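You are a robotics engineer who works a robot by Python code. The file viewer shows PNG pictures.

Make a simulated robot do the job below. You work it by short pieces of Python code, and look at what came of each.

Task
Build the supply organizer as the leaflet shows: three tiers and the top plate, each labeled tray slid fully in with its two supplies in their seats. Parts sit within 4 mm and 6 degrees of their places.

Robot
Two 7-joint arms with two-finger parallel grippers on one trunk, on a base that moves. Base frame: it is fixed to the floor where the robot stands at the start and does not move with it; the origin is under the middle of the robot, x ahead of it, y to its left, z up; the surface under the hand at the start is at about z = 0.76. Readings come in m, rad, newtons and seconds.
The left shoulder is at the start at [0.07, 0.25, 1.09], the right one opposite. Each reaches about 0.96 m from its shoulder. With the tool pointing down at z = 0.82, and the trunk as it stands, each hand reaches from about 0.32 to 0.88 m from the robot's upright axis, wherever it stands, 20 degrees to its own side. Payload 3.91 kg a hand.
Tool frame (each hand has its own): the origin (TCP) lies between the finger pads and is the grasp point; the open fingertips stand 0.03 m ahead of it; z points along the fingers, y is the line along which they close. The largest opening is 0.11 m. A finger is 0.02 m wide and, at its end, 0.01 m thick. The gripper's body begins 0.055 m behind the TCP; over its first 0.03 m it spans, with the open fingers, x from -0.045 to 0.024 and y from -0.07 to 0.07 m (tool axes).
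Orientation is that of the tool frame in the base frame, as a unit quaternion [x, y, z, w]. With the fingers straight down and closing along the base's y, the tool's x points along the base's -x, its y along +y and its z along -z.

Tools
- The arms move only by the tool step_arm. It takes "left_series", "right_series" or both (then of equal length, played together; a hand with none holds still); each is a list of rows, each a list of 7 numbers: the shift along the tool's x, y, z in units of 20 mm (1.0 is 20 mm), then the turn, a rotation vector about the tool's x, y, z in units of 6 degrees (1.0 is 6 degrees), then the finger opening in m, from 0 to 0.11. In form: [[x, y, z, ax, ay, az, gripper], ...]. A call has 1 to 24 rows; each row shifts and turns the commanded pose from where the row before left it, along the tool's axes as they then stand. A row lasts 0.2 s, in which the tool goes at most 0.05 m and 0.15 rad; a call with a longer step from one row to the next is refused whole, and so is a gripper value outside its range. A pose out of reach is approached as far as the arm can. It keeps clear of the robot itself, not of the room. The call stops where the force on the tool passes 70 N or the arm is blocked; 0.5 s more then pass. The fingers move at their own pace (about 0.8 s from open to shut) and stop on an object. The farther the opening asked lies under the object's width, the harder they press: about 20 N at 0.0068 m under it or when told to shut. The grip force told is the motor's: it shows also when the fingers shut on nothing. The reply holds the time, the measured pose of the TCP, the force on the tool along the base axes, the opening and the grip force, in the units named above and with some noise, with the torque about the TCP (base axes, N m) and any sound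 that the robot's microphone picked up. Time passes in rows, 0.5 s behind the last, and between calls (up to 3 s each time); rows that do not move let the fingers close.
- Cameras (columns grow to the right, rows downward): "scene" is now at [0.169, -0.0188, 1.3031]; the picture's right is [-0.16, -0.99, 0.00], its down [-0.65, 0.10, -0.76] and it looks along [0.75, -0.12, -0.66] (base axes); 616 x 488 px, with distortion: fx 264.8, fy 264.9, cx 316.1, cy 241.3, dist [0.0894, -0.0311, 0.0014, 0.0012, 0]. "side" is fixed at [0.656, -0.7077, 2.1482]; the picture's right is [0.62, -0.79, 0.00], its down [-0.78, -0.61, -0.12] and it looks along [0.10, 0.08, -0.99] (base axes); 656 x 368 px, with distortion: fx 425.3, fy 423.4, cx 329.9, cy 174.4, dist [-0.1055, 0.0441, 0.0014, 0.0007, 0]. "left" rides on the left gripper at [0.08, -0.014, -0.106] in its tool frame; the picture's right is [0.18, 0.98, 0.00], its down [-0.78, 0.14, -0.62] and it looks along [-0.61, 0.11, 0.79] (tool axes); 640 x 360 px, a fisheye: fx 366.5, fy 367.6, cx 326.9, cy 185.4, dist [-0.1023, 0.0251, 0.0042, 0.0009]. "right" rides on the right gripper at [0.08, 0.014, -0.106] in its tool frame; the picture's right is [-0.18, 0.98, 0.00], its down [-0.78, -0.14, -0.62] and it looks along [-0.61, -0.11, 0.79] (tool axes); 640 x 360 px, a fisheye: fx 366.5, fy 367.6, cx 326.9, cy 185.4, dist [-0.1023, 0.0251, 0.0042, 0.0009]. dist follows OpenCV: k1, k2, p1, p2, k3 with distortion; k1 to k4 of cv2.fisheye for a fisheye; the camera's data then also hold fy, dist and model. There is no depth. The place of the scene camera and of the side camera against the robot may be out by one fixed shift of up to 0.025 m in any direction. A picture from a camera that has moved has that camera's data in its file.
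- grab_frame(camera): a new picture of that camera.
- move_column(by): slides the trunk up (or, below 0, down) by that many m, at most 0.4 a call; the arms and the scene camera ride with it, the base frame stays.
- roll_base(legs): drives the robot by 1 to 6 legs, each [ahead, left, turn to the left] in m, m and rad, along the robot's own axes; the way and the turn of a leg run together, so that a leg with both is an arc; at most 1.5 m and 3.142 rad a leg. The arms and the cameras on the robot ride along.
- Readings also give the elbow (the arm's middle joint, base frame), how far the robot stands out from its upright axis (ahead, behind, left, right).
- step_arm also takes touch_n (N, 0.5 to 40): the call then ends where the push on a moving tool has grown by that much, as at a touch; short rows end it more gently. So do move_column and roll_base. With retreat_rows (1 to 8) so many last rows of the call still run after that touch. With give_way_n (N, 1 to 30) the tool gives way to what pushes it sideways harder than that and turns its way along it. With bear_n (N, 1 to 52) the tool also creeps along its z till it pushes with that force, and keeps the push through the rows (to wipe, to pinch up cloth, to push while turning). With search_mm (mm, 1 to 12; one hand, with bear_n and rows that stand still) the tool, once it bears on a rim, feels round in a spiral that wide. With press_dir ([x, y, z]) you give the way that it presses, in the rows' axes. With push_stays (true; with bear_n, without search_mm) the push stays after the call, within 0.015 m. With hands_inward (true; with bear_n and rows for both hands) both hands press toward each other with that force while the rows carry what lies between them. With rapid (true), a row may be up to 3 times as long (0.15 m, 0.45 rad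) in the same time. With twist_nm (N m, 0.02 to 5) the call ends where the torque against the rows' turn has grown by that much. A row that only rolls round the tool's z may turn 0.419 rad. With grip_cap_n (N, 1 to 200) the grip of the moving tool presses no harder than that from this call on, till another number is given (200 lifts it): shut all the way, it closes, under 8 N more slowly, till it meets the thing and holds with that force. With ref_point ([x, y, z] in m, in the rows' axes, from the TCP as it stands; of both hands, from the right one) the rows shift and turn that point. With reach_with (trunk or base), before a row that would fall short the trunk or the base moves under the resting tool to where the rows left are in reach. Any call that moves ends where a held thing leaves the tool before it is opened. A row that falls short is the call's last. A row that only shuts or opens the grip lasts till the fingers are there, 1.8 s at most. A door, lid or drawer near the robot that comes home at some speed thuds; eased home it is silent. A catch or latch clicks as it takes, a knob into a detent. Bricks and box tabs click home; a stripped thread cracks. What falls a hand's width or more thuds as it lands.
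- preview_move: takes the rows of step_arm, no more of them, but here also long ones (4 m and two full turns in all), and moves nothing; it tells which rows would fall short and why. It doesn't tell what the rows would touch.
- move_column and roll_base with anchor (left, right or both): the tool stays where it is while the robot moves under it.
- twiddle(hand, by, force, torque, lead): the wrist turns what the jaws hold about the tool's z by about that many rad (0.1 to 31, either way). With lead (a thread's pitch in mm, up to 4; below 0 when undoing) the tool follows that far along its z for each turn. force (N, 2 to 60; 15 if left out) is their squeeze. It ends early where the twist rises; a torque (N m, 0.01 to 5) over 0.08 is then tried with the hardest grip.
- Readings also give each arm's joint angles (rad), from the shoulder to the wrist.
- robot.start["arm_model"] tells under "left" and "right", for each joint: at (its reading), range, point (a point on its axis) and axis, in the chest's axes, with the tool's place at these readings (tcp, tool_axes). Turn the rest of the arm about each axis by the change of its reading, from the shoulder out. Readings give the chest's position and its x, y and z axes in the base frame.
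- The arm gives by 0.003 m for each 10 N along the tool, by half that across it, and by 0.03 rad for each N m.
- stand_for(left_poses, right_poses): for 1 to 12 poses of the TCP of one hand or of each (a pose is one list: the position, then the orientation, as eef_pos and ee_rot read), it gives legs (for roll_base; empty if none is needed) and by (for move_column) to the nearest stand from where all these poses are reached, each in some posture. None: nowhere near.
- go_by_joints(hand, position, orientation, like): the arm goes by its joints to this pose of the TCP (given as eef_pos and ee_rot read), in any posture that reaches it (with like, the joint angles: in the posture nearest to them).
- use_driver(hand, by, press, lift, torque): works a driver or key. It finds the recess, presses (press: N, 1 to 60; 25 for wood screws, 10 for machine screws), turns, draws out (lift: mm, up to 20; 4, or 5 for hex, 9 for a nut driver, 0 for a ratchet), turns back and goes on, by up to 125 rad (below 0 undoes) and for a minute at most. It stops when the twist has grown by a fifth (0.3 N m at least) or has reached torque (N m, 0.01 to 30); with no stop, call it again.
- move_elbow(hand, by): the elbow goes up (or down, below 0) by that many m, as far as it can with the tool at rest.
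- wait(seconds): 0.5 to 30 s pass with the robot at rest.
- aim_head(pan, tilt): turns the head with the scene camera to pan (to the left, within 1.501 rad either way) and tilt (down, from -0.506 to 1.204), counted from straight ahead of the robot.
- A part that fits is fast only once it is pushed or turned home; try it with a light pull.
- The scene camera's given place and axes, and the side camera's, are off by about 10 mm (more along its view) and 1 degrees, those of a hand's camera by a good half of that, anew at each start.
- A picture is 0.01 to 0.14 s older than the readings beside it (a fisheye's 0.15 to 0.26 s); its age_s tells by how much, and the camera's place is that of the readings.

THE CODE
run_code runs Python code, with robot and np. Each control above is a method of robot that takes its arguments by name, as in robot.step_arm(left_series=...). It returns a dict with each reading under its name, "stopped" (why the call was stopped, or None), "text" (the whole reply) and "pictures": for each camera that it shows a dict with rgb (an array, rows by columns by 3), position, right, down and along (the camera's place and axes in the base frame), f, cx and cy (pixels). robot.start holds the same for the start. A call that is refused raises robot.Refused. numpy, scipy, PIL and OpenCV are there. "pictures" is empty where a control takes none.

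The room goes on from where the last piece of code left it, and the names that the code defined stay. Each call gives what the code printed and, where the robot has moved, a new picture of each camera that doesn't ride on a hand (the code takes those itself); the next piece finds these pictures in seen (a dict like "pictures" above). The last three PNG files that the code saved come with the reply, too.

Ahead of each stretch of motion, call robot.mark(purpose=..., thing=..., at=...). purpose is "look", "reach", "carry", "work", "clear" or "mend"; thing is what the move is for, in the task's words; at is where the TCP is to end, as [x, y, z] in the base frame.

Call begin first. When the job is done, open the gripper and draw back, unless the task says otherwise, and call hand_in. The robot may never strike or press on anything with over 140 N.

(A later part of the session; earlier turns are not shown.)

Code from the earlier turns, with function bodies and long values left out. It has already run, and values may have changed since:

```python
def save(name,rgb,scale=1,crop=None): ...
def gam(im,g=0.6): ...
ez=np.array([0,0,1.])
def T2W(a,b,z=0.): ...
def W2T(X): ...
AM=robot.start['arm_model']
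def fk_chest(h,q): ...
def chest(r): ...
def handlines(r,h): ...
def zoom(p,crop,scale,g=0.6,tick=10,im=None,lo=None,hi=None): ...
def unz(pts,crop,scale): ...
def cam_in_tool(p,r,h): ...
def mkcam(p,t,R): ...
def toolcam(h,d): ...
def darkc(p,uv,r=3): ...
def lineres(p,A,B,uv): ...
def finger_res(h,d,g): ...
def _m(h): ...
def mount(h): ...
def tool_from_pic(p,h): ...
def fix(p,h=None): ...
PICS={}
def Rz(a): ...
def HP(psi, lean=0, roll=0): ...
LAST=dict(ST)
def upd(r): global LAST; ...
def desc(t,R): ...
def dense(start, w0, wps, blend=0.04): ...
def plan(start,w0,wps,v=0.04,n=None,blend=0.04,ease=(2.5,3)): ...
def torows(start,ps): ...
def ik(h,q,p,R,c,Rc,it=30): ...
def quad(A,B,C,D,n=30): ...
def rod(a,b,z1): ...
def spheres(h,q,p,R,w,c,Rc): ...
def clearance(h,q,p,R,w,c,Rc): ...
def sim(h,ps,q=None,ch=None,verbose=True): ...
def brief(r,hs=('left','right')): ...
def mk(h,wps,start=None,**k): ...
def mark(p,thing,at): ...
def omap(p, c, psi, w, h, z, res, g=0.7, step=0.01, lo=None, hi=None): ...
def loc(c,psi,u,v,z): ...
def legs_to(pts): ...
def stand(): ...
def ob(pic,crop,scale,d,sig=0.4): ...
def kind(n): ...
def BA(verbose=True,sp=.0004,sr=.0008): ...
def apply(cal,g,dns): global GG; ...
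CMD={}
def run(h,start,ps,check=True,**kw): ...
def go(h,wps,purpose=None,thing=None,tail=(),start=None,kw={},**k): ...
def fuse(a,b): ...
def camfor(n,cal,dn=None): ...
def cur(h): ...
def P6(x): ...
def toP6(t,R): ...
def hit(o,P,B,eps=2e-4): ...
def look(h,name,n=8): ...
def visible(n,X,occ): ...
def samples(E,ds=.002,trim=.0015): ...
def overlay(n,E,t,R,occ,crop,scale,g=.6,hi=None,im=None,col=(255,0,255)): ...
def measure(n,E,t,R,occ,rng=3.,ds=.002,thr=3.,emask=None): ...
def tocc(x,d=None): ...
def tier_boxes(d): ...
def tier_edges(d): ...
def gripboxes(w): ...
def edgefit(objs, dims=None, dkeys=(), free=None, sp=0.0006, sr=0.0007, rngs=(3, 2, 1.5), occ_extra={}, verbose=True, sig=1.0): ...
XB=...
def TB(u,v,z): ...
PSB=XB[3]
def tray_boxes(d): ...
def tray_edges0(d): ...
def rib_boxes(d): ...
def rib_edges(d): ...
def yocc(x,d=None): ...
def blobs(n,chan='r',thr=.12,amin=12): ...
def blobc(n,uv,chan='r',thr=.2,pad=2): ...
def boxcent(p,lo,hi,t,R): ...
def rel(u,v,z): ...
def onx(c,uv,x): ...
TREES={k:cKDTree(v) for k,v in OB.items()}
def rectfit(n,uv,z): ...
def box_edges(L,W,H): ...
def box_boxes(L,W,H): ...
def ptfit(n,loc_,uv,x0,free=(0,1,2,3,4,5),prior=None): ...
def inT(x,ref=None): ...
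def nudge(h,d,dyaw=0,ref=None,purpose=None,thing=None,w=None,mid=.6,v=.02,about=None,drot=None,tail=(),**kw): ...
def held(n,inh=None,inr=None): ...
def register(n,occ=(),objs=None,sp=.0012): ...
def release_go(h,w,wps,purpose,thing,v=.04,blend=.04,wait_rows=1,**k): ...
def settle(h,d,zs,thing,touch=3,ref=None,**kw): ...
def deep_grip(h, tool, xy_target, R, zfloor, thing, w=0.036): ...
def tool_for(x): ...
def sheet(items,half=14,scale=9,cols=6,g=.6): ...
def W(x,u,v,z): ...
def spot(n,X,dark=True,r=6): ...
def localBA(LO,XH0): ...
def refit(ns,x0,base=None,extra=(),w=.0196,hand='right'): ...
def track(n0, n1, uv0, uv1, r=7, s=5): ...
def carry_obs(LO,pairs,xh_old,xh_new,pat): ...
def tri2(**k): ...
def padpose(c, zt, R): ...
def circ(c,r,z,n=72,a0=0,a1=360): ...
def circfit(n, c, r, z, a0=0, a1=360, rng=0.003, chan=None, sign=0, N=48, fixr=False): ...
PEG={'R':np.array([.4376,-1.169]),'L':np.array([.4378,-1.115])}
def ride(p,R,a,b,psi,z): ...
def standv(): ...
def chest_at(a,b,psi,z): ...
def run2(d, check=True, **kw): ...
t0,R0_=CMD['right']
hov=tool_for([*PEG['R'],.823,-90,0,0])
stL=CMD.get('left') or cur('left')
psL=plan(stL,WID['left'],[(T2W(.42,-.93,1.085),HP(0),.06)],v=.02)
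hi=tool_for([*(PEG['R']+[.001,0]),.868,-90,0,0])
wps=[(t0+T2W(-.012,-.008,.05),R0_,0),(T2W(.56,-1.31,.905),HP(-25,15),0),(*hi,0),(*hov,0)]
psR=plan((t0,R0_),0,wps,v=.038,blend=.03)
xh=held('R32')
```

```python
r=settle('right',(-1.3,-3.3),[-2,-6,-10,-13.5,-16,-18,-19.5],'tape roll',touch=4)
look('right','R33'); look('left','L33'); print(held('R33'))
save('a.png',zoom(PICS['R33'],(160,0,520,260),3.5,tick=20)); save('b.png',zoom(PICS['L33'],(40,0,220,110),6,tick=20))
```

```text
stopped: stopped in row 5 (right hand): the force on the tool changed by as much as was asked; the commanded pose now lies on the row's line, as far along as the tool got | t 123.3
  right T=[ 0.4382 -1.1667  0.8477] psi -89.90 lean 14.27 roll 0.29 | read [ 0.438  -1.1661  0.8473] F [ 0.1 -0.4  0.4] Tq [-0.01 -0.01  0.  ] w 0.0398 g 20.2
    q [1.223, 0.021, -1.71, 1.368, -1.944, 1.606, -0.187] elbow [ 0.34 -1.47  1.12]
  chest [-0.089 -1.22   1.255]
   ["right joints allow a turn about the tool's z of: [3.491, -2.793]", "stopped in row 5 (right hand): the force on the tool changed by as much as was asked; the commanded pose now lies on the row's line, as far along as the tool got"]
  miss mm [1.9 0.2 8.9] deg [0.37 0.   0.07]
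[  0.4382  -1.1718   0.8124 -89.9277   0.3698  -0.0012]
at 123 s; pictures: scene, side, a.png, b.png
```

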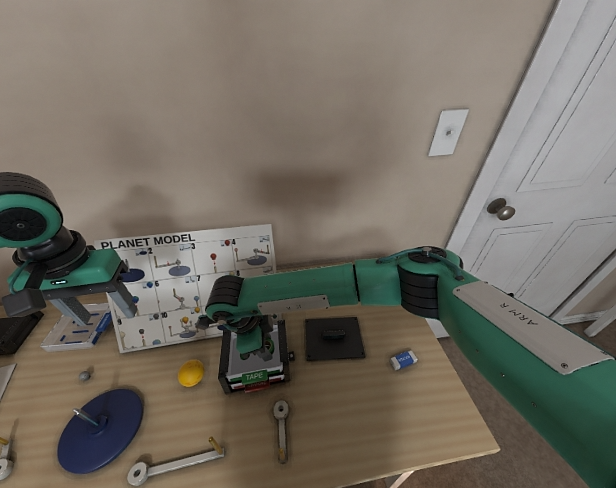

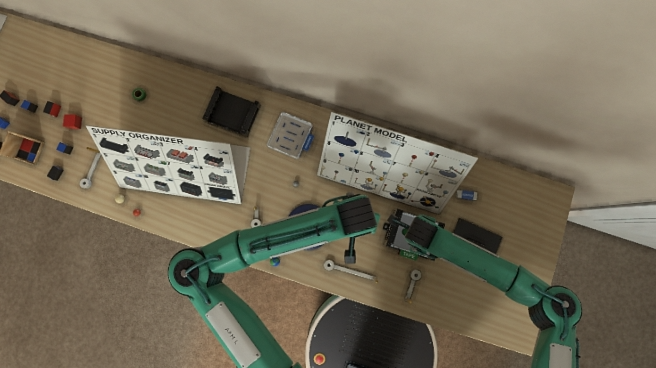

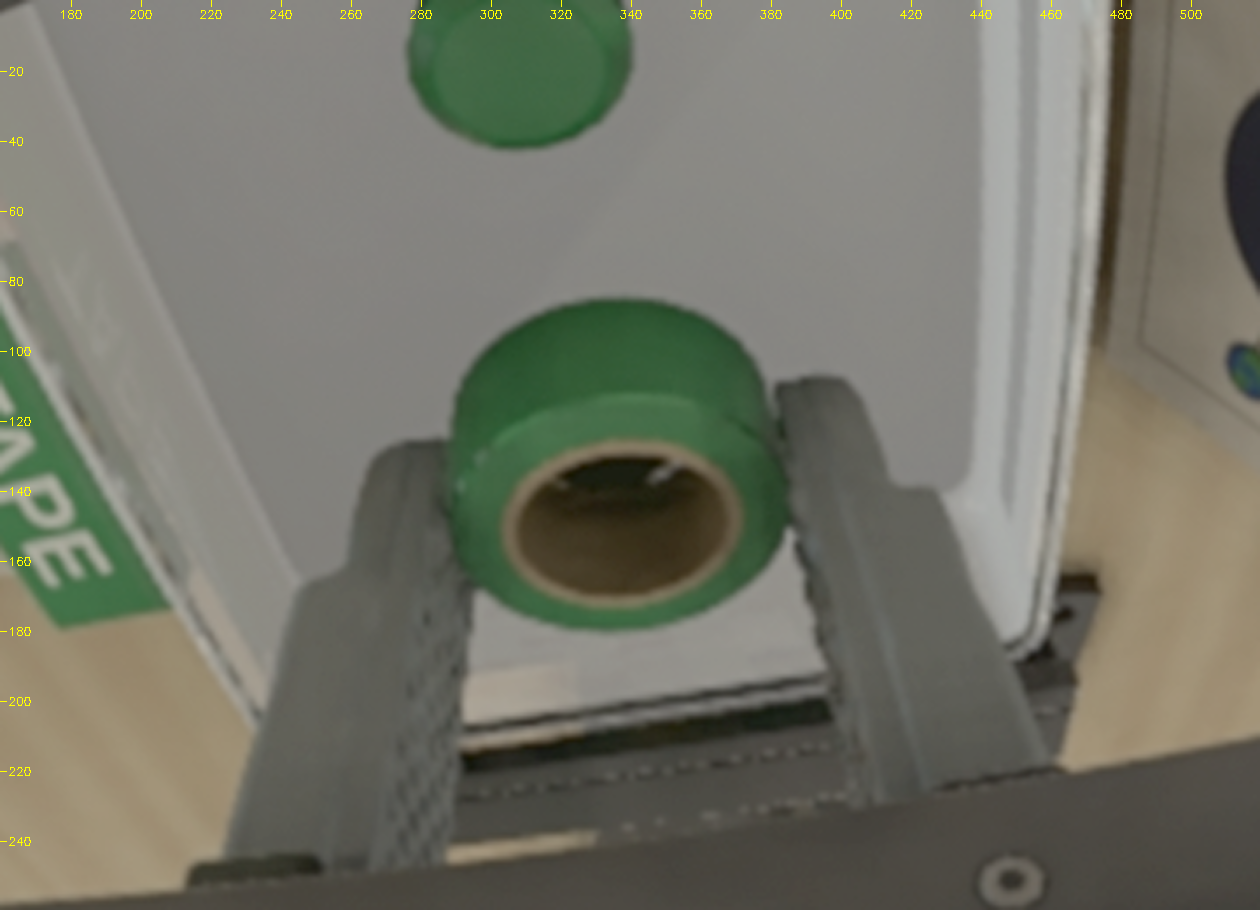

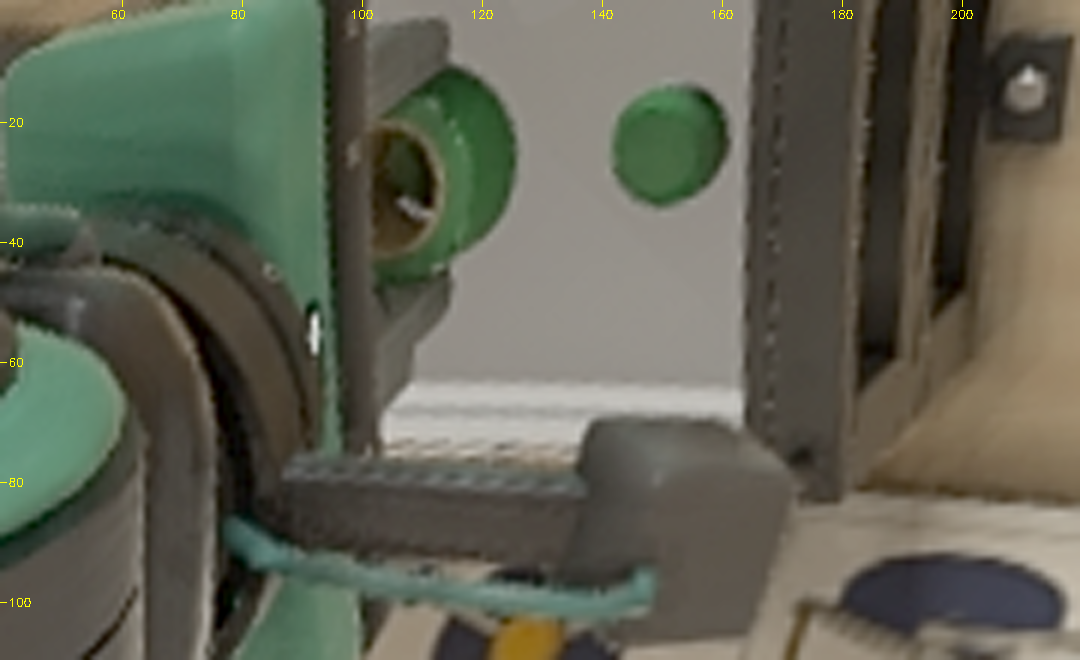

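```python
xh=held('R33'); print(xh)
print('R33 shoulder',circfit('R33',PEG['L'],.0117,.8115,180,360,chan=(1,-.5,.5),rng=.004))
print('R33 roll',circfit('R33',xh[:2],.0124,xh[2]+.018,chan=(1,1,1),rng=.0015))
print('L33 left peg base',circfit('L33',PEG['L'],.0118,.805,50,200,chan=(1,-.5,.5),rng=.003),'shoulder',circfit('L33',PEG['L'],.0117,.8115,-130,20,chan=(1,-.5,.5),rng=.003))
for z in(.8124,.810): print('L33 roll bottom',z,circfit('L33',xh[:2],.02,z,20,160,chan=(1,-.5,.5),rng=.004))
save('a.png',zoom(PICS['R33'],(290,110,390,185),12,g=.5,tick=10)); save('b.png',np.hstack([zoom(PICS[k],(265,0,350,50),8,g=.7,tick=10) for k in('R32','R33')]))
print(r['text'])
```

```text
[  0.4382  -1.1718   0.8124 -89.9277   0.3698  -0.0012]
R33 shoulder (array([ 0.4374, -1.1178]), np.float64(0.0118), 0.05)
R33 roll (array([ 0.4381, -1.1719]), np.float64(0.0123), 0.12)
L33 left peg base (array([ 0.4375, -1.1142]), np.float64(0.0111), 0.09) shoulder (array([ 0.4378, -1.1145]), np.float64(0.0116), 0.11)
L33 roll bottom 0.8124 (array([ 0.4384, -1.1678]), np.float64(0.0204), 0.08)
L33 roll bottom 0.81 (array([ 0.439 , -1.1693]), np.float64(0.0205), 0.06)
time: 123.3
left_eef_pos: [0.7206, -0.7222, 1.0825]
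left_ee_rot: [-0.179, 0.984, -0.002, 0.0]
left_ft_force: [0.3, 0.8, 0.0]
left_torque: [-0.01, -0.02, 0.02]
left_width: 0.0593
left_grasp_force: 0.0
left_joint angles: [1.381, 1.068, -1.281, 2.051, 1.543, -1.717, 0.986]
left_elbow: [0.4076, -0.5266, 1.2197]
right_eef_pos: [0.8219, -0.936, 0.8473]
right_ee_rot: [0.563, 0.817, -0.068, 0.103]
right_ft_force: [0.2, -0.3, 0.4]
right_torque: [-0.01, -0.01, 0.0]
right_width: 0.0398
right_grasp_force: 20.2
right_joint angles: [1.223, 0.021, -1.71, 1.368, -1.944, 1.606, -0.187]
right_elbow: [0.8422, -1.2546, 1.1154]
right joints allow a turn about the tool's z of: [3.491, -2.793]
trunk travel left (down, up): [-0.69, 0.25]
robot x, y, heading: [0.3418, -1.1786, 0.335]
stands out: [0.586, 0.29, 0.672, 0.311]
chest position: [0.3479, -1.1731, 1.2551]
chest axes: [[0.943, 0.3327, -0.0039], [-0.3327, 0.943, -0.0017], [0.0031, 0.0029, 1.0]]
head pan, tilt: [-0.157, 0.71]
stopped in row 5 (right hand): the force on the tool changed by as much as was asked; the commanded pose now lies on the row's line, as far along as the tool got
at 123 s; pictures: a.png, b.png
```

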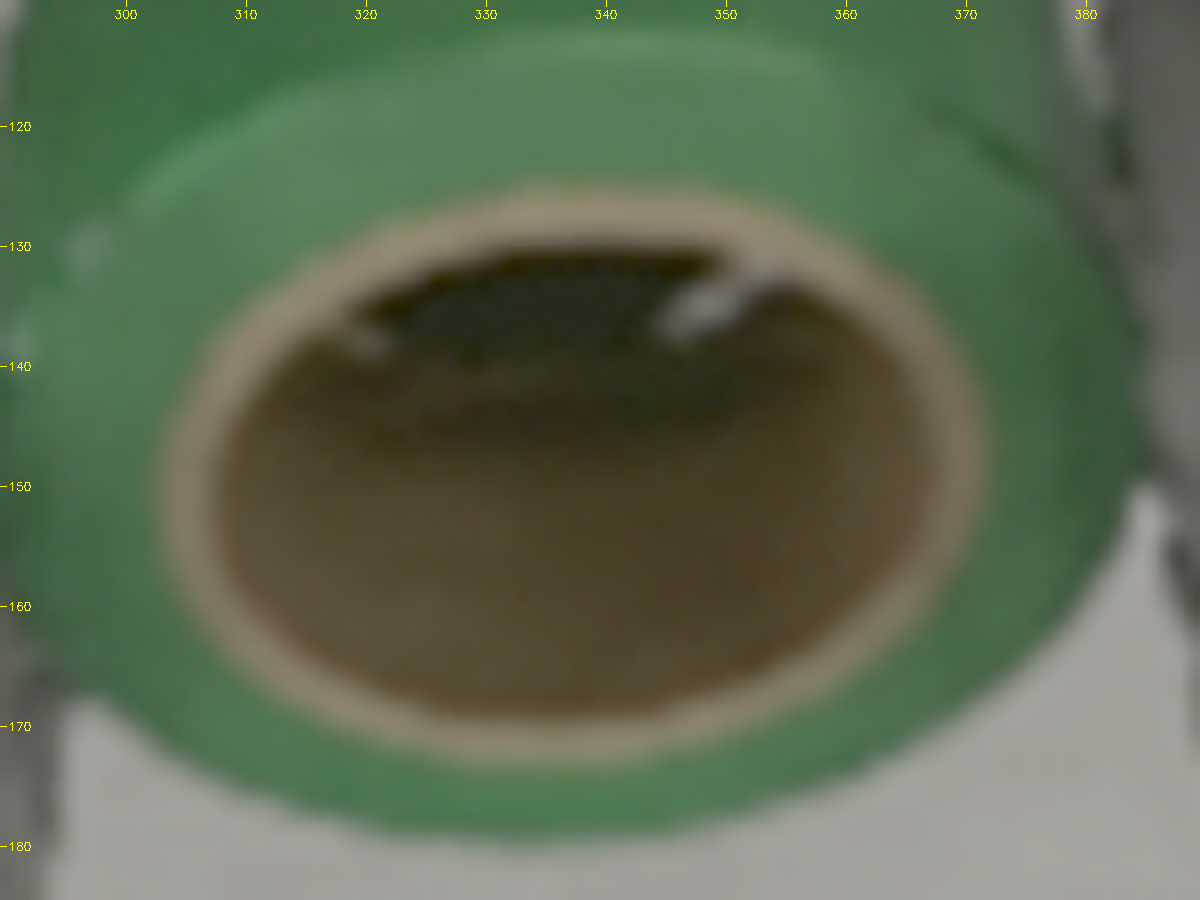

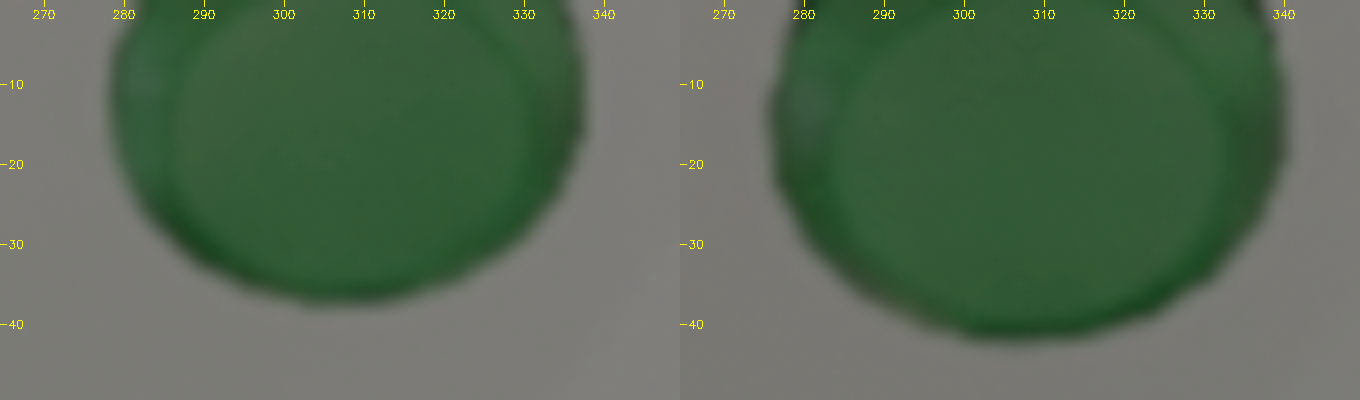

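```python
r=settle('right',(-1.0,0),[0,-2,-4.5,-6.5,-8,-9],'tape roll',touch=7)
look('right','R34'); look('left','L34'); print(held('R34'))
save('a.png',zoom(PICS['R34'],(160,0,520,260),3.5,tick=20)); save('b.png',zoom(PICS['L34'],(40,0,220,110),6,tick=20))
```

```text
stopped: stopped in row 6 (right hand): the force on the tool changed by as much as was asked; the commanded pose now lies on the row's line, as far along as the tool got | t 125.4
  right T=[ 0.4368 -1.1667  0.841 ] psi -89.95 lean 14.47 roll 0.45 | read [ 0.4357 -1.1676  0.841 ] F [-0.  -0.4 -0.7] Tq [0.02 0.   0.01] w 0.0398 g 20.4
    q [1.216, 0.019, -1.719, 1.361, -1.951, 1.6, -0.185] elbow [ 0.34 -1.47  1.11]
  chest [-0.089 -1.22   1.255]
   ["right joints allow a turn about the tool's z of: [3.491, -2.793]", "stopped in row 6 (right hand): the force on the tool changed by as much as was asked; the commanded pose now lies on the row's line, as far along as the tool got"]
  miss mm [-0.4 -0.   2.3] deg [-0.2  -0.15 -0.02]
[  0.4369  -1.172    0.8057 -89.9445   0.1743   0.1512]
at 125 s; pictures: scene, side, a.png, b.png
```

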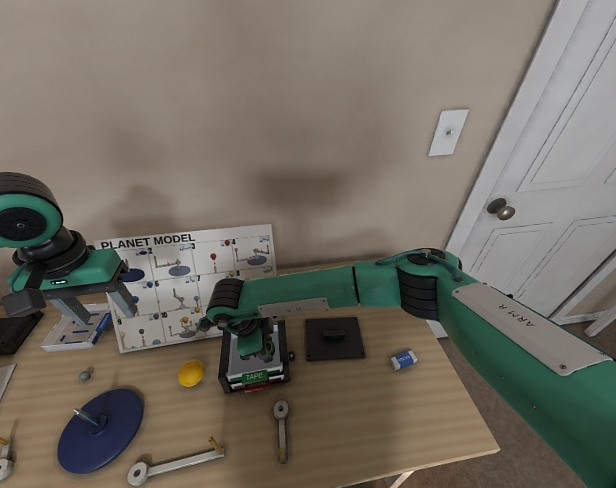

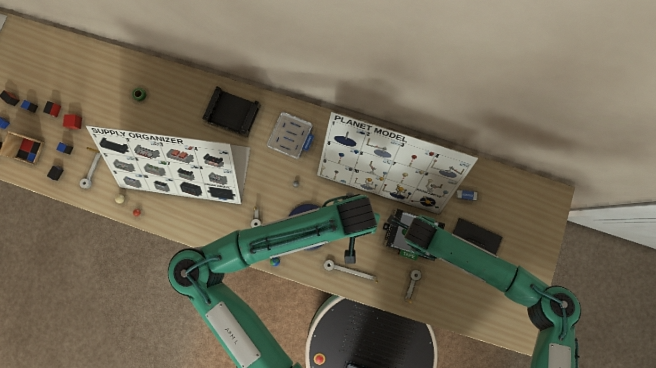

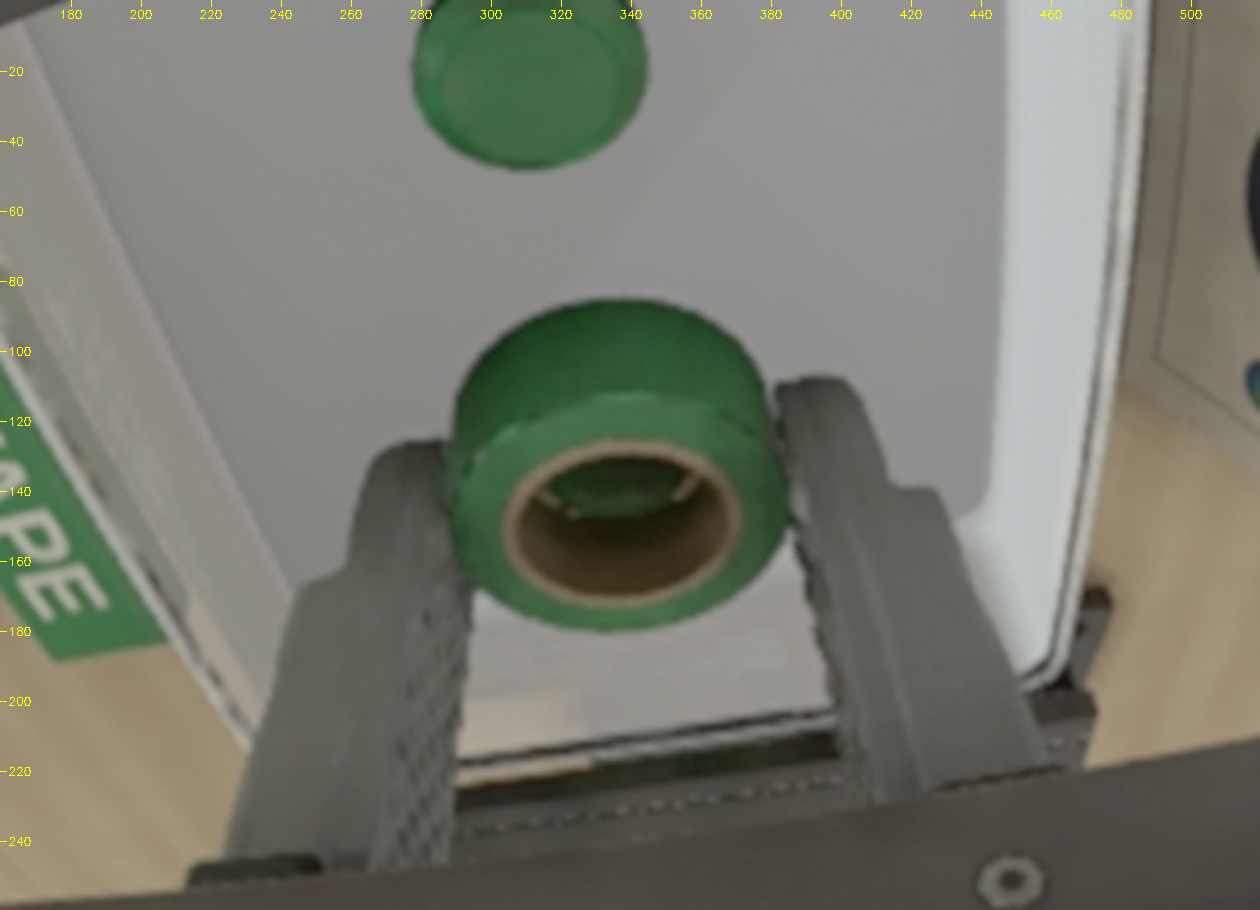

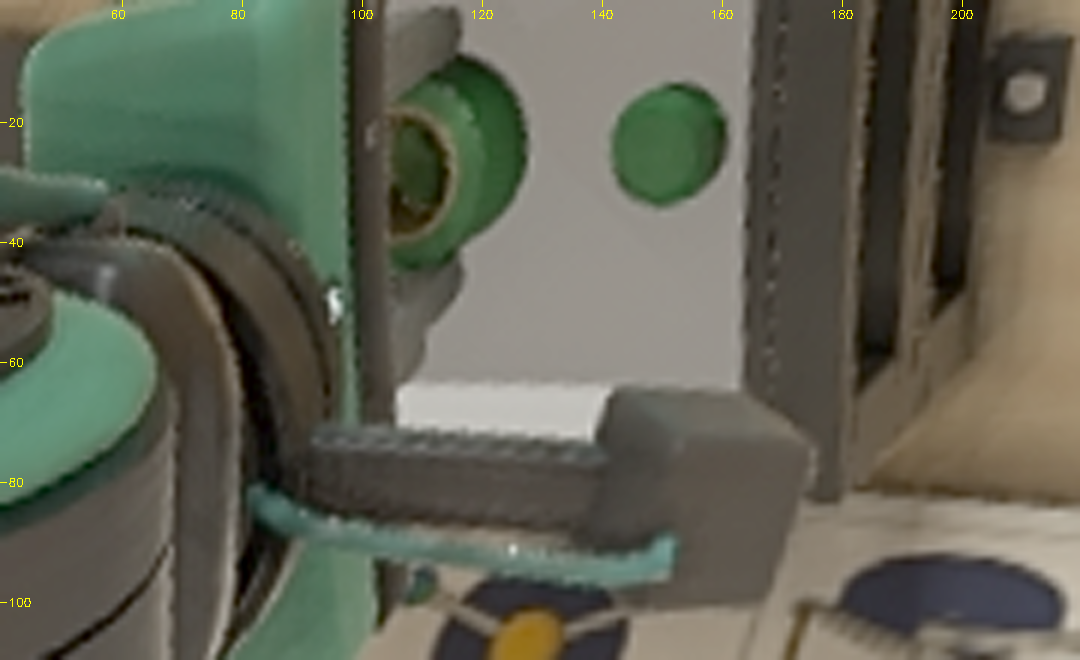

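```python
def simq(h,ps,q,ch):
    c,Rc=ch; worst={}; emax=0; rg=np.array(AM[h]['range']); mm=9
    for i,(p,R,w) in enumerate(ps):
        q,e=ik(h,q,p,R,c,Rc); emax=max(emax,e); mm=min(mm,np.minimum(q-rg[:,0],rg[:,1]-q).min())
        for k,(d,nm) in clearance(h,q,p,R,w,c,Rc).items():
            if k not in worst or d<worst[k][0]: worst[k]=(round(float(d),3),nm,i)
    return q,emax,mm,worst
def rel(a,b,psi,u,v,z): return loc((a,b),psi,u,v,z)
qR=np.array(LAST['right_joint angles']); qL=np.array(LAST['left_joint angles']); s0=standv()
# travel poses at the present stand
trR=(rel(*s0,.55,-.02,1.10),HP(s0[2]-25))
psR=plan(cur('right'),.05,[(*trR,.05)]); qR1=sim('right',psR)
trL=CMD['left']; res=[]
for a in(-.05,-.02):
  for b in(-.55,-.5,-.45,-.4):
    for psi in(10,20,30,40):
      for z in(1.255,1.33):
        ch=chest_at(a,b,psi,z); c0,Rc0=chest(LAST); Q=ch[1]@Rc0.T
        sR=(ch[0]+Q@(trR[0]-c0),Q@trR[1]); sL=(ch[0]+Q@(trL[0]-c0),Q@trL[1])
        pr=plan(sR,.05,[(T2W(.645,-.387,1.08),HP(-4),.05),(T2W(.645,-.387,.795),HP(-4),.04)],v=.05)
        pl=plan(sL,.05,[(T2W(.613,-.119,1.08),HP(-10),.06),(T2W(.613,-.119,.795),HP(-10),.06)],v=.05)
        q,e,m,w=simq('right',pr,qR1,ch); q2,e2,m2,w2=simq('left',pl,qL,ch)
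        cr=min(w.values()); cl=min(w2.values())
        res.append((min(cr[0],cl[0]),a,b,psi,z,round(max(e,e2),4),round(m,2),round(m2,2),cr,cl,round(q[3],2),round(q2[3],2)))
for x in sorted([x for x in res if x[5]<.001],reverse=True)[:16]: print(x)
```

```text
right n 11 ikerr 0.0002 margin 0.33 q [ 1.55  0.39 -1.45  1.75 -1.57  1.68 -1.34] elbow [ 0.35 -1.61  1.25] {'planet': (0.074, 'finger', 0)}
(0.018, -0.02, -0.4, 20, 1.33, np.float64(0.0001), np.float64(0.34), np.float64(0.28), (0.018, 'fore', 12), (0.026, 'fore', 14), np.float64(1.24), np.float64(0.73))
(0.014, -0.02, -0.45, 20, 1.33, np.float64(0.0001), np.float64(0.34), np.float64(0.28), (0.017, 'fore', 11), (0.014, 'fore', 13), np.float64(1.15), np.float64(0.7))
(0.011, -0.02, -0.5, 20, 1.255, np.float64(0.0001), np.float64(0.33), np.float64(0.27), (0.011, 'fore', 10), (0.011, 'fore', 13), np.float64(1.21), np.float64(0.9))
(0.01, -0.02, -0.4, 30, 1.255, np.float64(0.0002), np.float64(0.33), np.float64(0.25), (0.025, 'cam', 13), (0.01, 'fore', 16), np.float64(1.56), np.float64(0.63))
(0.01, -0.02, -0.45, 20, 1.255, np.float64(0.0001), np.float64(0.33), np.float64(0.27), (0.01, 'fore', 11), (0.026, 'fore', 13), np.float64(1.32), np.float64(0.94))
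(0.008, -0.02, -0.4, 20, 1.255, np.float64(0.0001), np.float64(0.33), np.float64(0.26), (0.008, 'fore', 12), (0.039, 'fore', 14), np.float64(1.4), np.float64(0.96))
(0.005, -0.05, -0.4, 20, 1.33, np.float64(0.0001), np.float64(0.33), np.float64(0.28), (0.009, 'fore', 12), (0.005, 'fore', 14), np.float64(1.12), np.float64(0.44))
(0.002, -0.02, -0.4, 10, 1.33, np.float64(0.0001), np.float64(0.34), np.float64(0.29), (0.002, 'fore', 11), (0.046, 'cam', 12), np.float64(1.04), np.float64(1.01))
(0.0, -0.02, -0.45, 10, 1.33, np.float64(0.0001), np.float64(0.34), np.float64(0.29), (0.0, 'fore', 11), (0.038, 'fore', 12), np.float64(0.92), np.float64(0.99))
(0.0, -0.02, -0.5, 20, 1.33, np.float64(0.0001), np.float64(0.34), np.float64(0.29), (0.015, 'fore', 11), (0.0, 'fore', 13), np.float64(1.03), np.float64(0.65))
(-0.002, -0.02, -0.5, 10, 1.33, np.float64(0.0002), np.float64(0.34), np.float64(0.29), (-0.002, 'fore', 11), (0.024, 'fore', 11), np.float64(0.76), np.float64(0.95))
(-0.003, -0.05, -0.45, 20, 1.255, np.float64(0.0002), np.float64(0.33), np.float64(0.27), (-0.003, 'fore', 11), (0.01, 'fore', 14), np.float64(1.2), np.float64(0.74))
(-0.004, -0.02, -0.45, 30, 1.255, np.float64(0.0001), np.float64(0.33), np.float64(0.26), (0.025, 'cam', 13), (-0.004, 'fore', 15), np.float64(1.49), np.float64(0.6))
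(-0.004, -0.05, -0.4, 20, 1.255, np.float64(0.0002), np.float64(0.33), np.float64(0.27), (-0.004, 'fore', 12), (0.023, 'fore', 14), np.float64(1.29), np.float64(0.76))
(-0.005, -0.05, -0.4, 10, 1.33, np.float64(0.0002), np.float64(0.34), np.float64(0.29), (-0.005, 'fore', 11), (0.036, 'fore', 12), np.float64(0.89), np.float64(0.84))
(-0.006, -0.02, -0.55, 20, 1.255, np.float64(0.0002), np.float64(0.33), np.float64(0.27), (0.009, 'fore', 10), (-0.006, 'fore', 12), np.float64(1.08), np.float64(0.83))
at 125 s; pictures: none, as the robot has not moved
```

```python
def elbow_up(h,q,p,R,ch,by):
    c,Rc=ch; q=np.array(q,float); rg=np.array(AM[h]['range']); ez_=lambda q:(fk_chest(h,q)[2][3]@Rc.T+c)[2]; z0=ez_(q)
    for _ in range(200):
        t,Q,pts,ax=fk_chest(h,q); J=np.vstack([np.cross(ax,t-pts).T,ax.T]); n=np.linalg.svd(J)[2][-1]*.02
        if ez_(q+n)<ez_(q-n): n=-n
        q2,e=ik(h,q+n,p,R,c,Rc)
        if ez_(q2)<=ez_(q)+1e-5 or np.minimum(q2-rg[:,0],rg[:,1]-q2).min()<.05: break
        q=q2
        if ez_(q)-z0>=by: break
    return q,ez_(q)-z0
print(np.round(AM['right']['range'],2).tolist()); print(np.round(AM['left']['range'],2).tolist())
res=[]
for up_ in(0,.08,.14):
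  qR2,dz=elbow_up('right',qR1,*trR,chest(LAST),up_) if up_ else (qR1,0); print(up_,dz,np.round(qR2,2))
  for a in(-.05,-.02):
   for b in(-.45,-.38,-.3):
    for psi in(0,12,25):
      for z in(1.255,1.33):
        ch=chest_at(a,b,psi,z); c0,Rc0=chest(LAST); Q=ch[1]@Rc0.T
        sR=(ch[0]+Q@(trR[0]-c0),Q@trR[1]); sL=(ch[0]+Q@(trL[0]-c0),Q@trL[1])
        pr=plan(sR,.05,[(T2W(.645,-.387,1.08),HP(-4),.05),(T2W(.645,-.387,.795),HP(-4),.04)],v=.05)
        pl=plan(sL,.05,[(T2W(.613,-.119,1.08),HP(-10),.06),(T2W(.613,-.119,.795),HP(-10),.06)],v=.05)
        q,e,m,w=simq('right',pr,qR2,ch); q2,e2,m2,w2=simq('left',pl,qL,ch)
        cr=min(w.values()); cl=min(w2.values())
        res.append((min(cr[0],cl[0]),up_,a,b,psi,z,float(round(max(e,e2),4)),float(round(m,2)),float(round(m2,2)),cr,cl,float(round(q[3],2)),float(round(q2[3],2))))
for u_ in(0,.08,.14):
    for x in sorted([x for x in res if x[6]<.001 and x[1]==u_],reverse=True)[:8]: print(x)
```

```text
[[-1.15, 2.97], [-0.4, 2.57], [-2.57, 2.57], [0.03, 2.51], [-2.86, 2.86], [-2.01, 2.01], [-3.0, 3.0]]
[[-1.15, 2.97], [-0.4, 2.57], [-2.57, 2.57], [0.03, 2.51], [-2.86, 2.86], [-2.01, 2.01], [-3.0, 3.0]]
0 0 [ 1.55  0.39 -1.45  1.75 -1.57  1.68 -1.34]
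0.08 0.0800450365720522 [ 1.78  0.38 -1.73  1.75 -1.39  1.45 -1.36]
0.14 0.14012961378429623 [ 1.95  0.34 -1.95  1.75 -1.25  1.28 -1.4 ]
(0.025, 0, -0.02, -0.3, 25, 1.33, 0.0001, 0.33, 0.13, (0.025, 'cam', 14), (0.026, 'fore', 16), 1.43, 0.47)
(0.016, 0, -0.02, -0.38, 25, 1.255, 0.0001, 0.33, 0.26, (0.016, 'fore', 13), (0.031, 'fore', 15), 1.51, 0.82)
(0.014, 0, -0.02, -0.38, 25, 1.33, 0.0001, 0.33, 0.26, (0.025, 'cam', 13), (0.014, 'fore', 15), 1.35, 0.53)
(0.013, 0, -0.02, -0.45, 25, 1.255, 0.0002, 0.33, 0.27, (0.02, 'fore', 12), (0.013, 'fore', 14), 1.41, 0.79)
(0.011, 0, -0.02, -0.3, 25, 1.255, 0.0002, 0.33, 0.26, (0.011, 'fore', 14), (0.045, 'fore', 16), 1.59, 0.78)
(0.005, 0, -0.02, -0.3, 12, 1.33, 0.0001, 0.33, 0.28, (0.005, 'fore', 12), (0.046, 'cam', 14), 1.23, 0.93)
(0.005, 0, -0.02, -0.38, 12, 1.33, 0.0001, 0.34, 0.29, (0.005, 'fore', 11), (0.046, 'cam', 13), 1.12, 0.96)
(0.004, 0, -0.05, -0.38, 25, 1.255, 0.0001, 0.33, 0.26, (0.004, 'fore', 13), (0.01, 'fore', 15), 1.41, 0.56)
(0.025, 0.08, -0.02, -0.3, 25, 1.33, 0.0001, 0.55, 0.13, (0.025, 'cam', 14), (0.026, 'fore', 16), 1.43, 0.47)
(0.025, 0.08, -0.02, -0.3, 25, 1.255, 0.0002, 0.52, 0.26, (0.025, 'cam', 14), (0.045, 'fore', 16), 1.59, 0.78)
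(0.025, 0.08, -0.02, -0.3, 12, 1.33, 0.0001, 0.56, 0.28, (0.025, 'cam', 12), (0.046, 'cam', 14), 1.23, 0.93)
(0.025, 0.08, -0.02, -0.38, 25, 1.255, 0.0001, 0.54, 0.26, (0.025, 'cam', 13), (0.031, 'fore', 15), 1.51, 0.82)
(0.025, 0.08, -0.02, -0.38, 12, 1.33, 0.0001, 0.56, 0.29, (0.025, 'cam', 11), (0.046, 'cam', 13), 1.12, 0.96)
(0.025, 0.08, -0.02, -0.45, 12, 1.33, 0.0002, 0.56, 0.29, (0.025, 'cam', 11), (0.033, 'fore', 12), 0.97, 0.94)
(0.024, 0.08, -0.05, -0.3, 25, 1.255, 0.0001, 0.52, 0.13, (0.025, 'cam', 14), (0.024, 'fore', 16), 1.49, 0.51)
(0.021, 0.08, -0.05, -0.3, 12, 1.33, 0.0001, 0.56, 0.28, (0.021, 'fore', 12), (0.046, 'cam', 14), 1.1, 0.74)
(0.025, 0.14, -0.02, -0.3, 25, 1.33, 0.0001, 0.3, 0.13, (0.025, 'cam', 14), (0.026, 'fore', 16), 1.43, 0.47)
(0.025, 0.14, -0.02, -0.3, 25, 1.255, 0.0002, 0.31, 0.26, (0.025, 'cam', 14), (0.045, 'fore', 16), 1.59, 0.78)
(0.025, 0.14, -0.02, -0.3, 12, 1.33, 0.0001, 0.4, 0.28, (0.025, 'cam', 12), (0.046, 'cam', 14), 1.23, 0.93)
(0.025, 0.14, -0.02, -0.3, 12, 1.255, 0.0001, 0.41, 0.26, (0.025, 'cam', 12), (0.046, 'cam', 13), 1.39, 1.13)
(0.025, 0.14, -0.02, -0.38, 25, 1.255, 0.0001, 0.36, 0.26, (0.025, 'cam', 13), (0.031, 'fore', 15), 1.51, 0.82)
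(0.025, 0.14, -0.02, -0.38, 12, 1.33, 0.0001, 0.42, 0.29, (0.025, 'cam', 11), (0.046, 'cam', 13), 1.12, 0.96)
(0.025, 0.14, -0.02, -0.38, 12, 1.255, 0.0001, 0.44, 0.27, (0.025, 'cam', 11), (0.046, 'cam', 12), 1.29, 1.15)
(0.025, 0.14, -0.02, -0.45, 12, 1.33, 0.0002, 0.44, 0.29, (0.025, 'cam', 11), (0.033, 'fore', 12), 0.97, 0.94)
at 125 s; pictures: none, as the robot has not moved
```

```python
def simf(h,ps,q,ch):
    c,Rc=ch; best={}; emax=0; rg=np.array(AM[h]['range']); mm=9
    for i,(p,R,w) in enumerate(ps):
        q,e=ik(h,q,p,R,c,Rc); emax=max(emax,e); mm=min(mm,np.minimum(q-rg[:,0],rg[:,1]-q).min())
        S=spheres(h,q,p,R,w,c,Rc); X=W2T(np.array([s[0] for s in S])); rr=np.array([s[1] for s in S])
        d=np.min([t.query(X)[0]-rr for t in TREES.values()]+[.765-X[:,0]-rr],0)
        for s,x in zip(S,d): best[s[2]]=min(best.get(s[2],9),round(float(x),3))
    return q,round(float(emax),4),round(float(mm),2),{k:v for k,v in best.items() if v<.07},np.round(W2T(fk_chest(h,q)[2][3]@Rc.T+c),2)
qR2,dz=elbow_up('right',qR1,*trR,chest(LAST),.14)
for a,b,psi in[(-.02,-.4,0),(-.02,-.45,0),(-.02,-.4,10),(-.02,-.45,10),(-.02,-.5,10),(-.04,-.42,10),(-.02,-.45,15)]:
    z=1.255; ch=chest_at(a,b,psi,z); c0,Rc0=chest(LAST); Q=ch[1]@Rc0.T
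    sR=(ch[0]+Q@(trR[0]-c0),Q@trR[1]); sL=(ch[0]+Q@(trL[0]-c0),Q@trL[1])
    pr=plan(sR,.05,[(T2W(.645,-.387,1.08),HP(-4),.05),(T2W(.645,-.387,.795),HP(-4),.04)],v=.05)
    pl=plan(sL,.05,[(T2W(.613,-.119,1.08),HP(-10),.06),(T2W(.613,-.119,.795),HP(-10),.06)],v=.05)
    print(a,b,psi,np.round(W2T(sR[0]),2),np.round(W2T(sL[0]),2)); print('  R',simf('right',pr,qR2,ch)); print('  L',simf('left',pl,qL,ch))
save('a.png',gam(PICS['C0']['rgb'],.7),2)
```

```text
-0.02 -0.4 0 [ 0.53 -0.42  1.1 ] [ 0.49 -0.09  1.08]
  R (array([ 1.3848,  0.0367, -2.077 ,  0.9977, -1.4456,  1.0392, -2.0928]), 0.0001, 0.44, {'fore': 0.013, 'cam': 0.025, 'finger': 0.056}, array([ 0.45, -0.64,  1.17]))
  L (array([ 1.0608,  0.6997, -1.4704,  1.3846,  1.2224, -1.2778,  0.5387]), 0.0001, 0.28, {'cam': 0.046, 'finger': 0.067}, array([0.33, 0.1 , 1.1 ]))
-0.02 -0.45 0 [ 0.53 -0.47  1.1 ] [ 0.49 -0.14  1.08]
  R (array([ 1.3583, -0.0821, -2.069 ,  0.8681, -1.4184,  1.0677, -2.103 ]), 0.0001, 0.32, {'fore': 0.007, 'cam': 0.025, 'finger': 0.052}, array([ 0.44, -0.64,  1.16]))
  L (array([ 1.0517,  0.7708, -1.4546,  1.3663,  1.249 , -1.2575,  0.4465]), 0.0001, 0.28, {'fore': 0.058, 'cam': 0.046, 'finger': 0.061}, array([0.31, 0.07, 1.11]))
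-0.02 -0.4 10 [ 0.53 -0.32  1.1 ] [ 0.43 -0.01  1.08]
  R (array([ 1.4332,  0.2869, -2.1151,  1.2202, -1.4917,  0.9771, -1.9473]), 0.0001, 0.45, {'fore': 0.035, 'cam': 0.025, 'finger': 0.066}, array([ 0.49, -0.66,  1.19]))
  L (array([ 1.1088,  0.435 , -1.4994,  1.1951,  1.2194, -1.3063,  0.4392]), 0.0001, 0.27, {'fore': 0.056, 'cam': 0.046}, array([0.31, 0.07, 1.09]))
-0.02 -0.45 10 [ 0.53 -0.37  1.1 ] [ 0.43 -0.06  1.08]
  R (array([ 1.4148,  0.1758, -2.1011,  1.1175, -1.4603,  1.002 , -1.9421]), 0.0001, 0.46, {'fore': 0.031, 'cam': 0.025, 'finger': 0.061}, array([ 0.49, -0.66,  1.18]))
  L (array([ 1.1038,  0.5019, -1.4781,  1.1788,  1.2367, -1.2954,  0.3516]), 0.0001, 0.27, {'fore': 0.045, 'cam': 0.046, 'finger': 0.053}, array([0.29, 0.04, 1.09]))
-0.02 -0.5 10 [ 0.53 -0.42  1.1 ] [ 0.43 -0.11  1.08]
  R (array([ 1.3897,  0.0579, -2.0865,  0.9861, -1.4256,  1.0325, -1.9574]), 0.0001, 0.46, {'fore': 0.024, 'cam': 0.025, 'finger': 0.056}, array([ 0.48, -0.67,  1.17]))
  L (array([ 1.1003,  0.5582, -1.4579,  1.143 ,  1.2589, -1.2831,  0.2546]), 0.0001, 0.28, {'fore': 0.031, 'cam': 0.046, 'finger': 0.029}, array([0.28, 0.01, 1.1 ]))
-0.04 -0.42 10 [ 0.51 -0.34  1.1 ] [ 0.41 -0.03  1.08]
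  R (array([ 1.4109,  0.2228, -2.0924,  1.0951, -1.4488,  1.0042, -2.0148]), 0.0001, 0.47, {'fore': 0.025, 'cam': 0.025, 'finger': 0.052}, array([ 0.47, -0.65,  1.18]))
  L (array([ 1.1185,  0.4149, -1.4844,  1.0951,  1.2406, -1.2989,  0.3547]), 0.0001, 0.27, {'fore': 0.045, 'cam': 0.046, 'finger': 0.066}, array([0.29, 0.04, 1.09]))
-0.02 -0.45 15 [ 0.52 -0.33  1.1 ] [ 0.39 -0.02  1.08]
  R (array([ 1.4376,  0.2996, -2.1226,  1.2226, -1.4849,  0.9711, -1.8735]), 0.0001, 0.44, {'fore': 0.042, 'cam': 0.025, 'finger': 0.062}, array([ 0.51, -0.67,  1.19]))
  L (array([ 1.1251,  0.363 , -1.4945,  1.0676,  1.2388, -1.3015,  0.2937]), 0.0001, 0.27, {'fore': 0.037, 'cam': 0.046, 'finger': 0.068}, array([0.28, 0.02, 1.09]))
at 125 s; pictures: a.png
```

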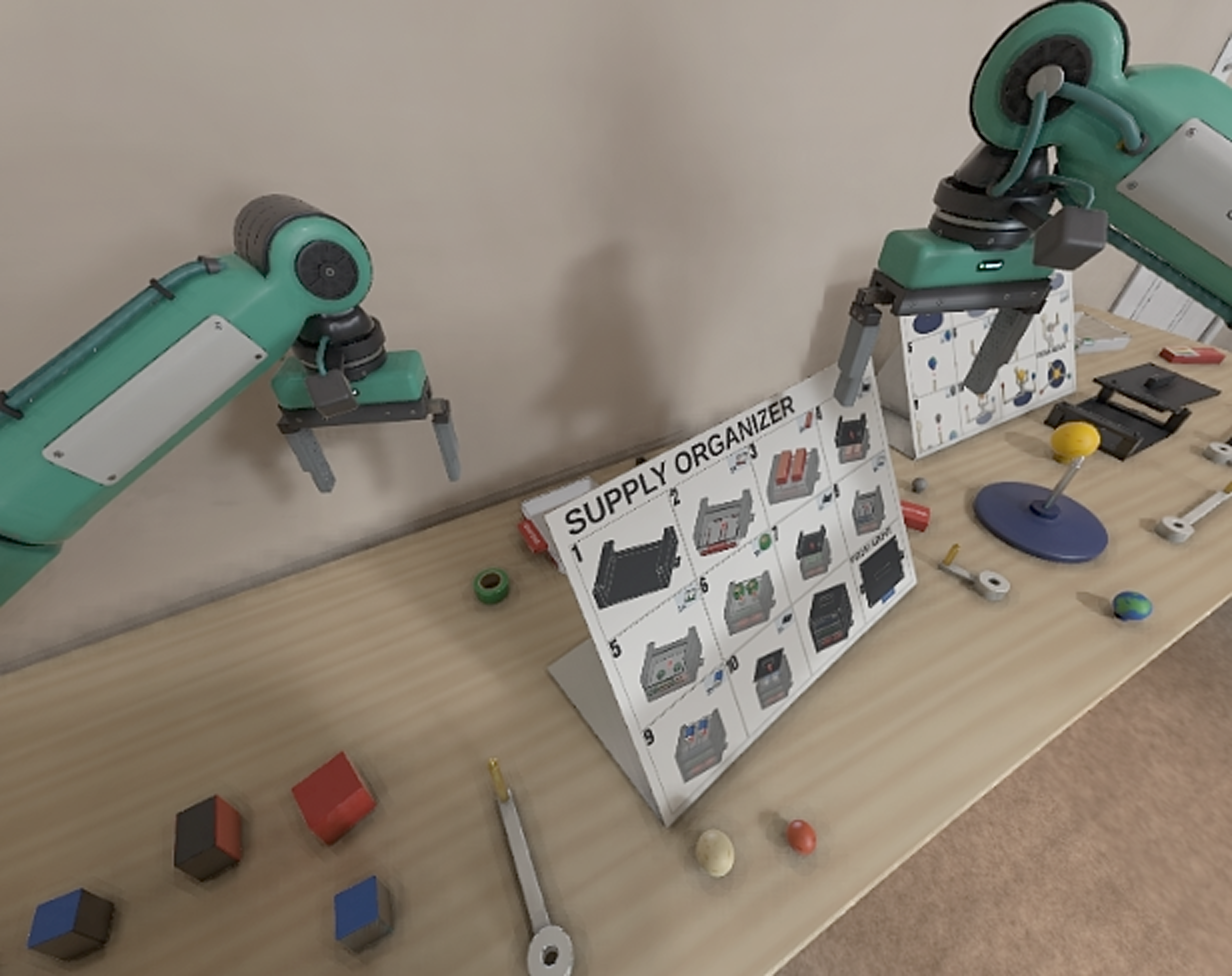

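```python
s0=standv(); trR=(rel(*s0,.55,-.03,1.10),HP(s0[2]-18))
r=release_go('right',.052,lambda t,R:[(t+ez*.055,R,.052),(*trR,.05)],'clear','tape roll',v=.04,blend=.04)
look('right','R35'); look('left','L35'); look('scene','C35')
save('a.png',np.vstack([gam(PICS[k]['rgb'],.7) for k in('R35','L35')]),1.6)
```

```text
stopped: None | t 128.7
  right T=[ 0.4527 -1.2694  1.099 ] psi -19.40 lean -0.28 roll 0.16 | read [ 0.4526 -1.2698  1.0991] F [ 0.5 -0.5 -0.7] Tq [0.02 0.   0.  ] w 0.0508 g 0.0
    q [1.546, 0.408, -1.447, 1.765, -1.569, 1.682, -1.471] elbow [ 0.34 -1.62  1.25]
  chest [-0.089 -1.221  1.254]
   ["right joints allow a turn about the tool's z of: [4.538, -1.396]"]
  miss mm [ 0.6 -1.6 -1. ] deg [0.25 0.21 0.11]
at 129 s; pictures: scene, side, a.png
```

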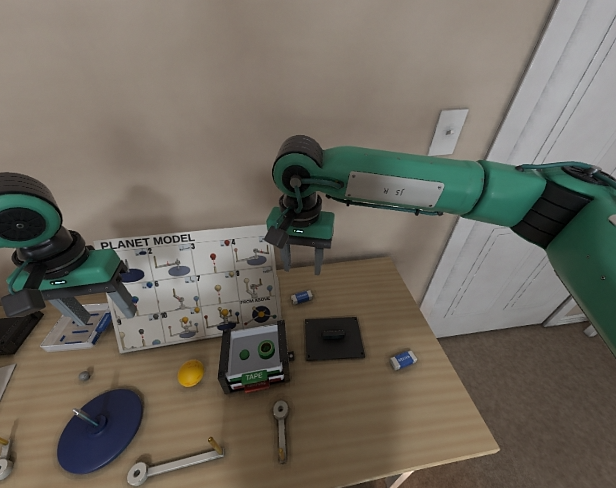

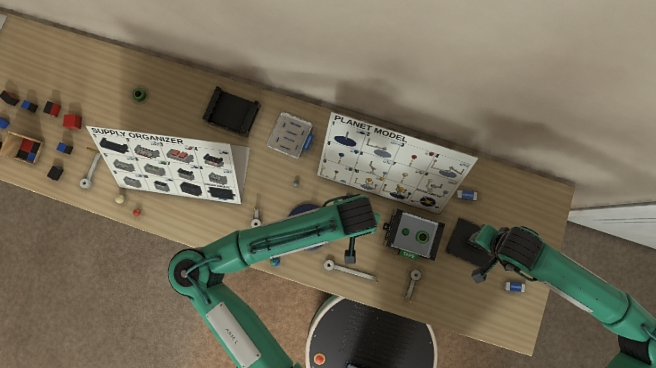

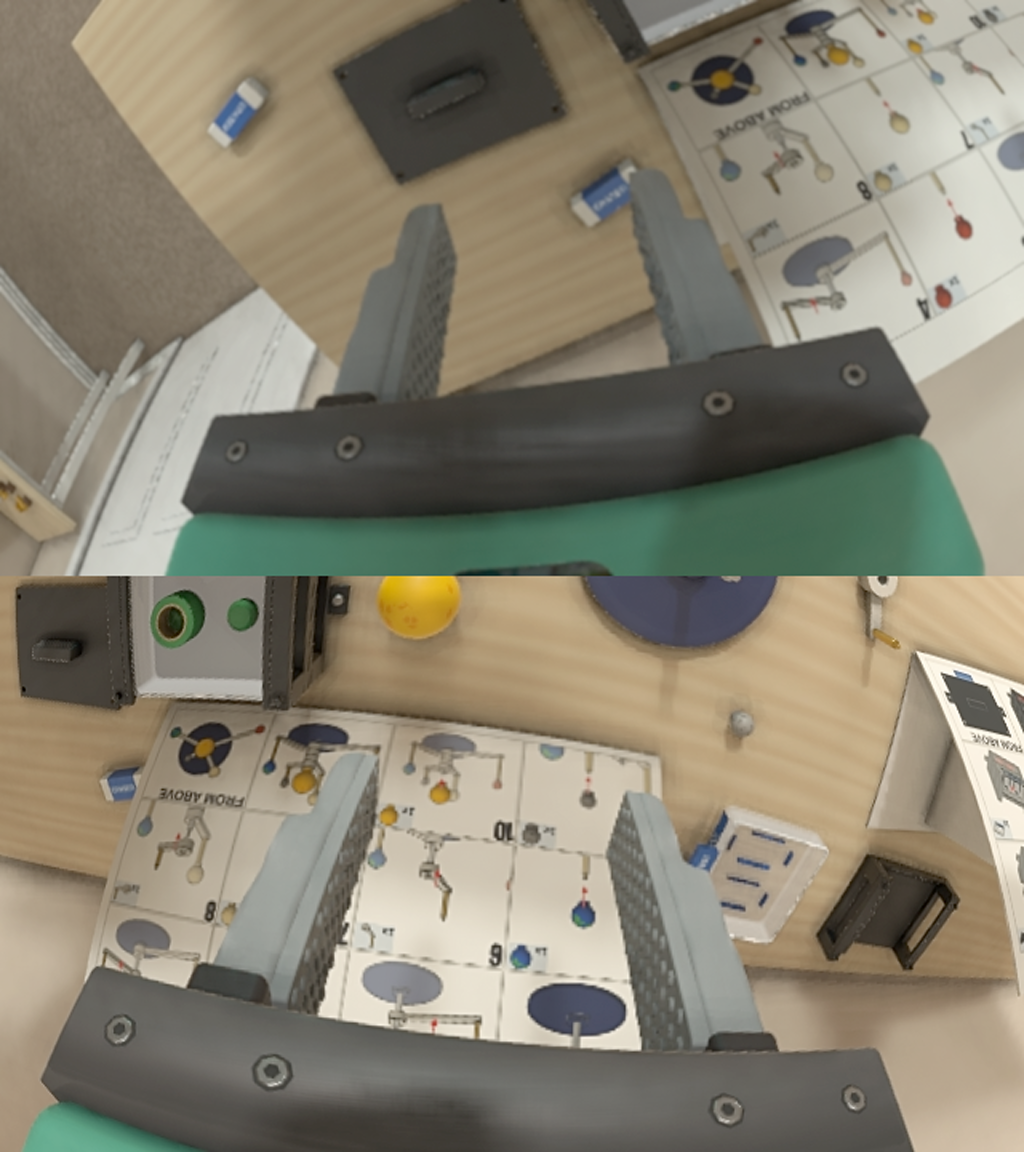

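```python
look('side','S35')
legs=legs_to([(-.025,-.42,12)]); print(legs)
c2,Rc2=chest_at(-.025,-.42,12,1.255); c0,Rc0=chest(LAST)
mark('reach','tape roll and tier',c2+Rc2@Rc0.T@(CMD['right'][0]-c0))
r=upd(robot.roll_base(legs=legs)); brief(r); stand(); CMD['left']=CMD['right']=None
look('right','R36'); look('left','L36'); look('scene','C36'); look('side','S36')
save('a.png',np.vstack([gam(PICS[k]['rgb'],.7) for k in('R36','L36')]),1.6)
```

```text
[[0.145370745615034, 0.7952330602683342, 0.23572266540214576]]
stopped: stopped in leg 1: the robot was blocked (the scanner: something stands in the base's way); the commanded pose is now the measured one | t 137.1
  left T=[ 0.4095 -0.1063  1.0825] psi 12.19 lean -0.00 roll -0.14 | read [ 0.4099 -0.106   1.0822] F [0.  0.4 0.1] Tq [-0.02 -0.02 -0.01] w 0.0593 g 0.0
    q [1.381, 1.07, -1.281, 2.051, 1.543, -1.716, 0.984] elbow [0.13 0.13 1.22]
  right T=[ 0.5157 -0.4294  1.0988] psi -7.16 lean -0.26 roll 0.11 | read [ 0.5143 -0.4296  1.0979] F [ 0.1 -0.  -0.9] Tq [0.02 0.02 0.02] w 0.0508 g 0.0
    q [1.546, 0.408, -1.447, 1.765, -1.569, 1.682, -1.47] elbow [ 0.48 -0.8   1.25]
  chest [-0.024 -0.498  1.254]
   ['stops so far: 1', "stopped in leg 1: the robot was blocked (the scanner: something stands in the base's way); the commanded pose is now the measured one"]
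stand [-0.029 -0.502] 11.1 out [0.596, 0.29, 0.671, 0.456]
at 137 s; pictures: scene, side, a.png
```

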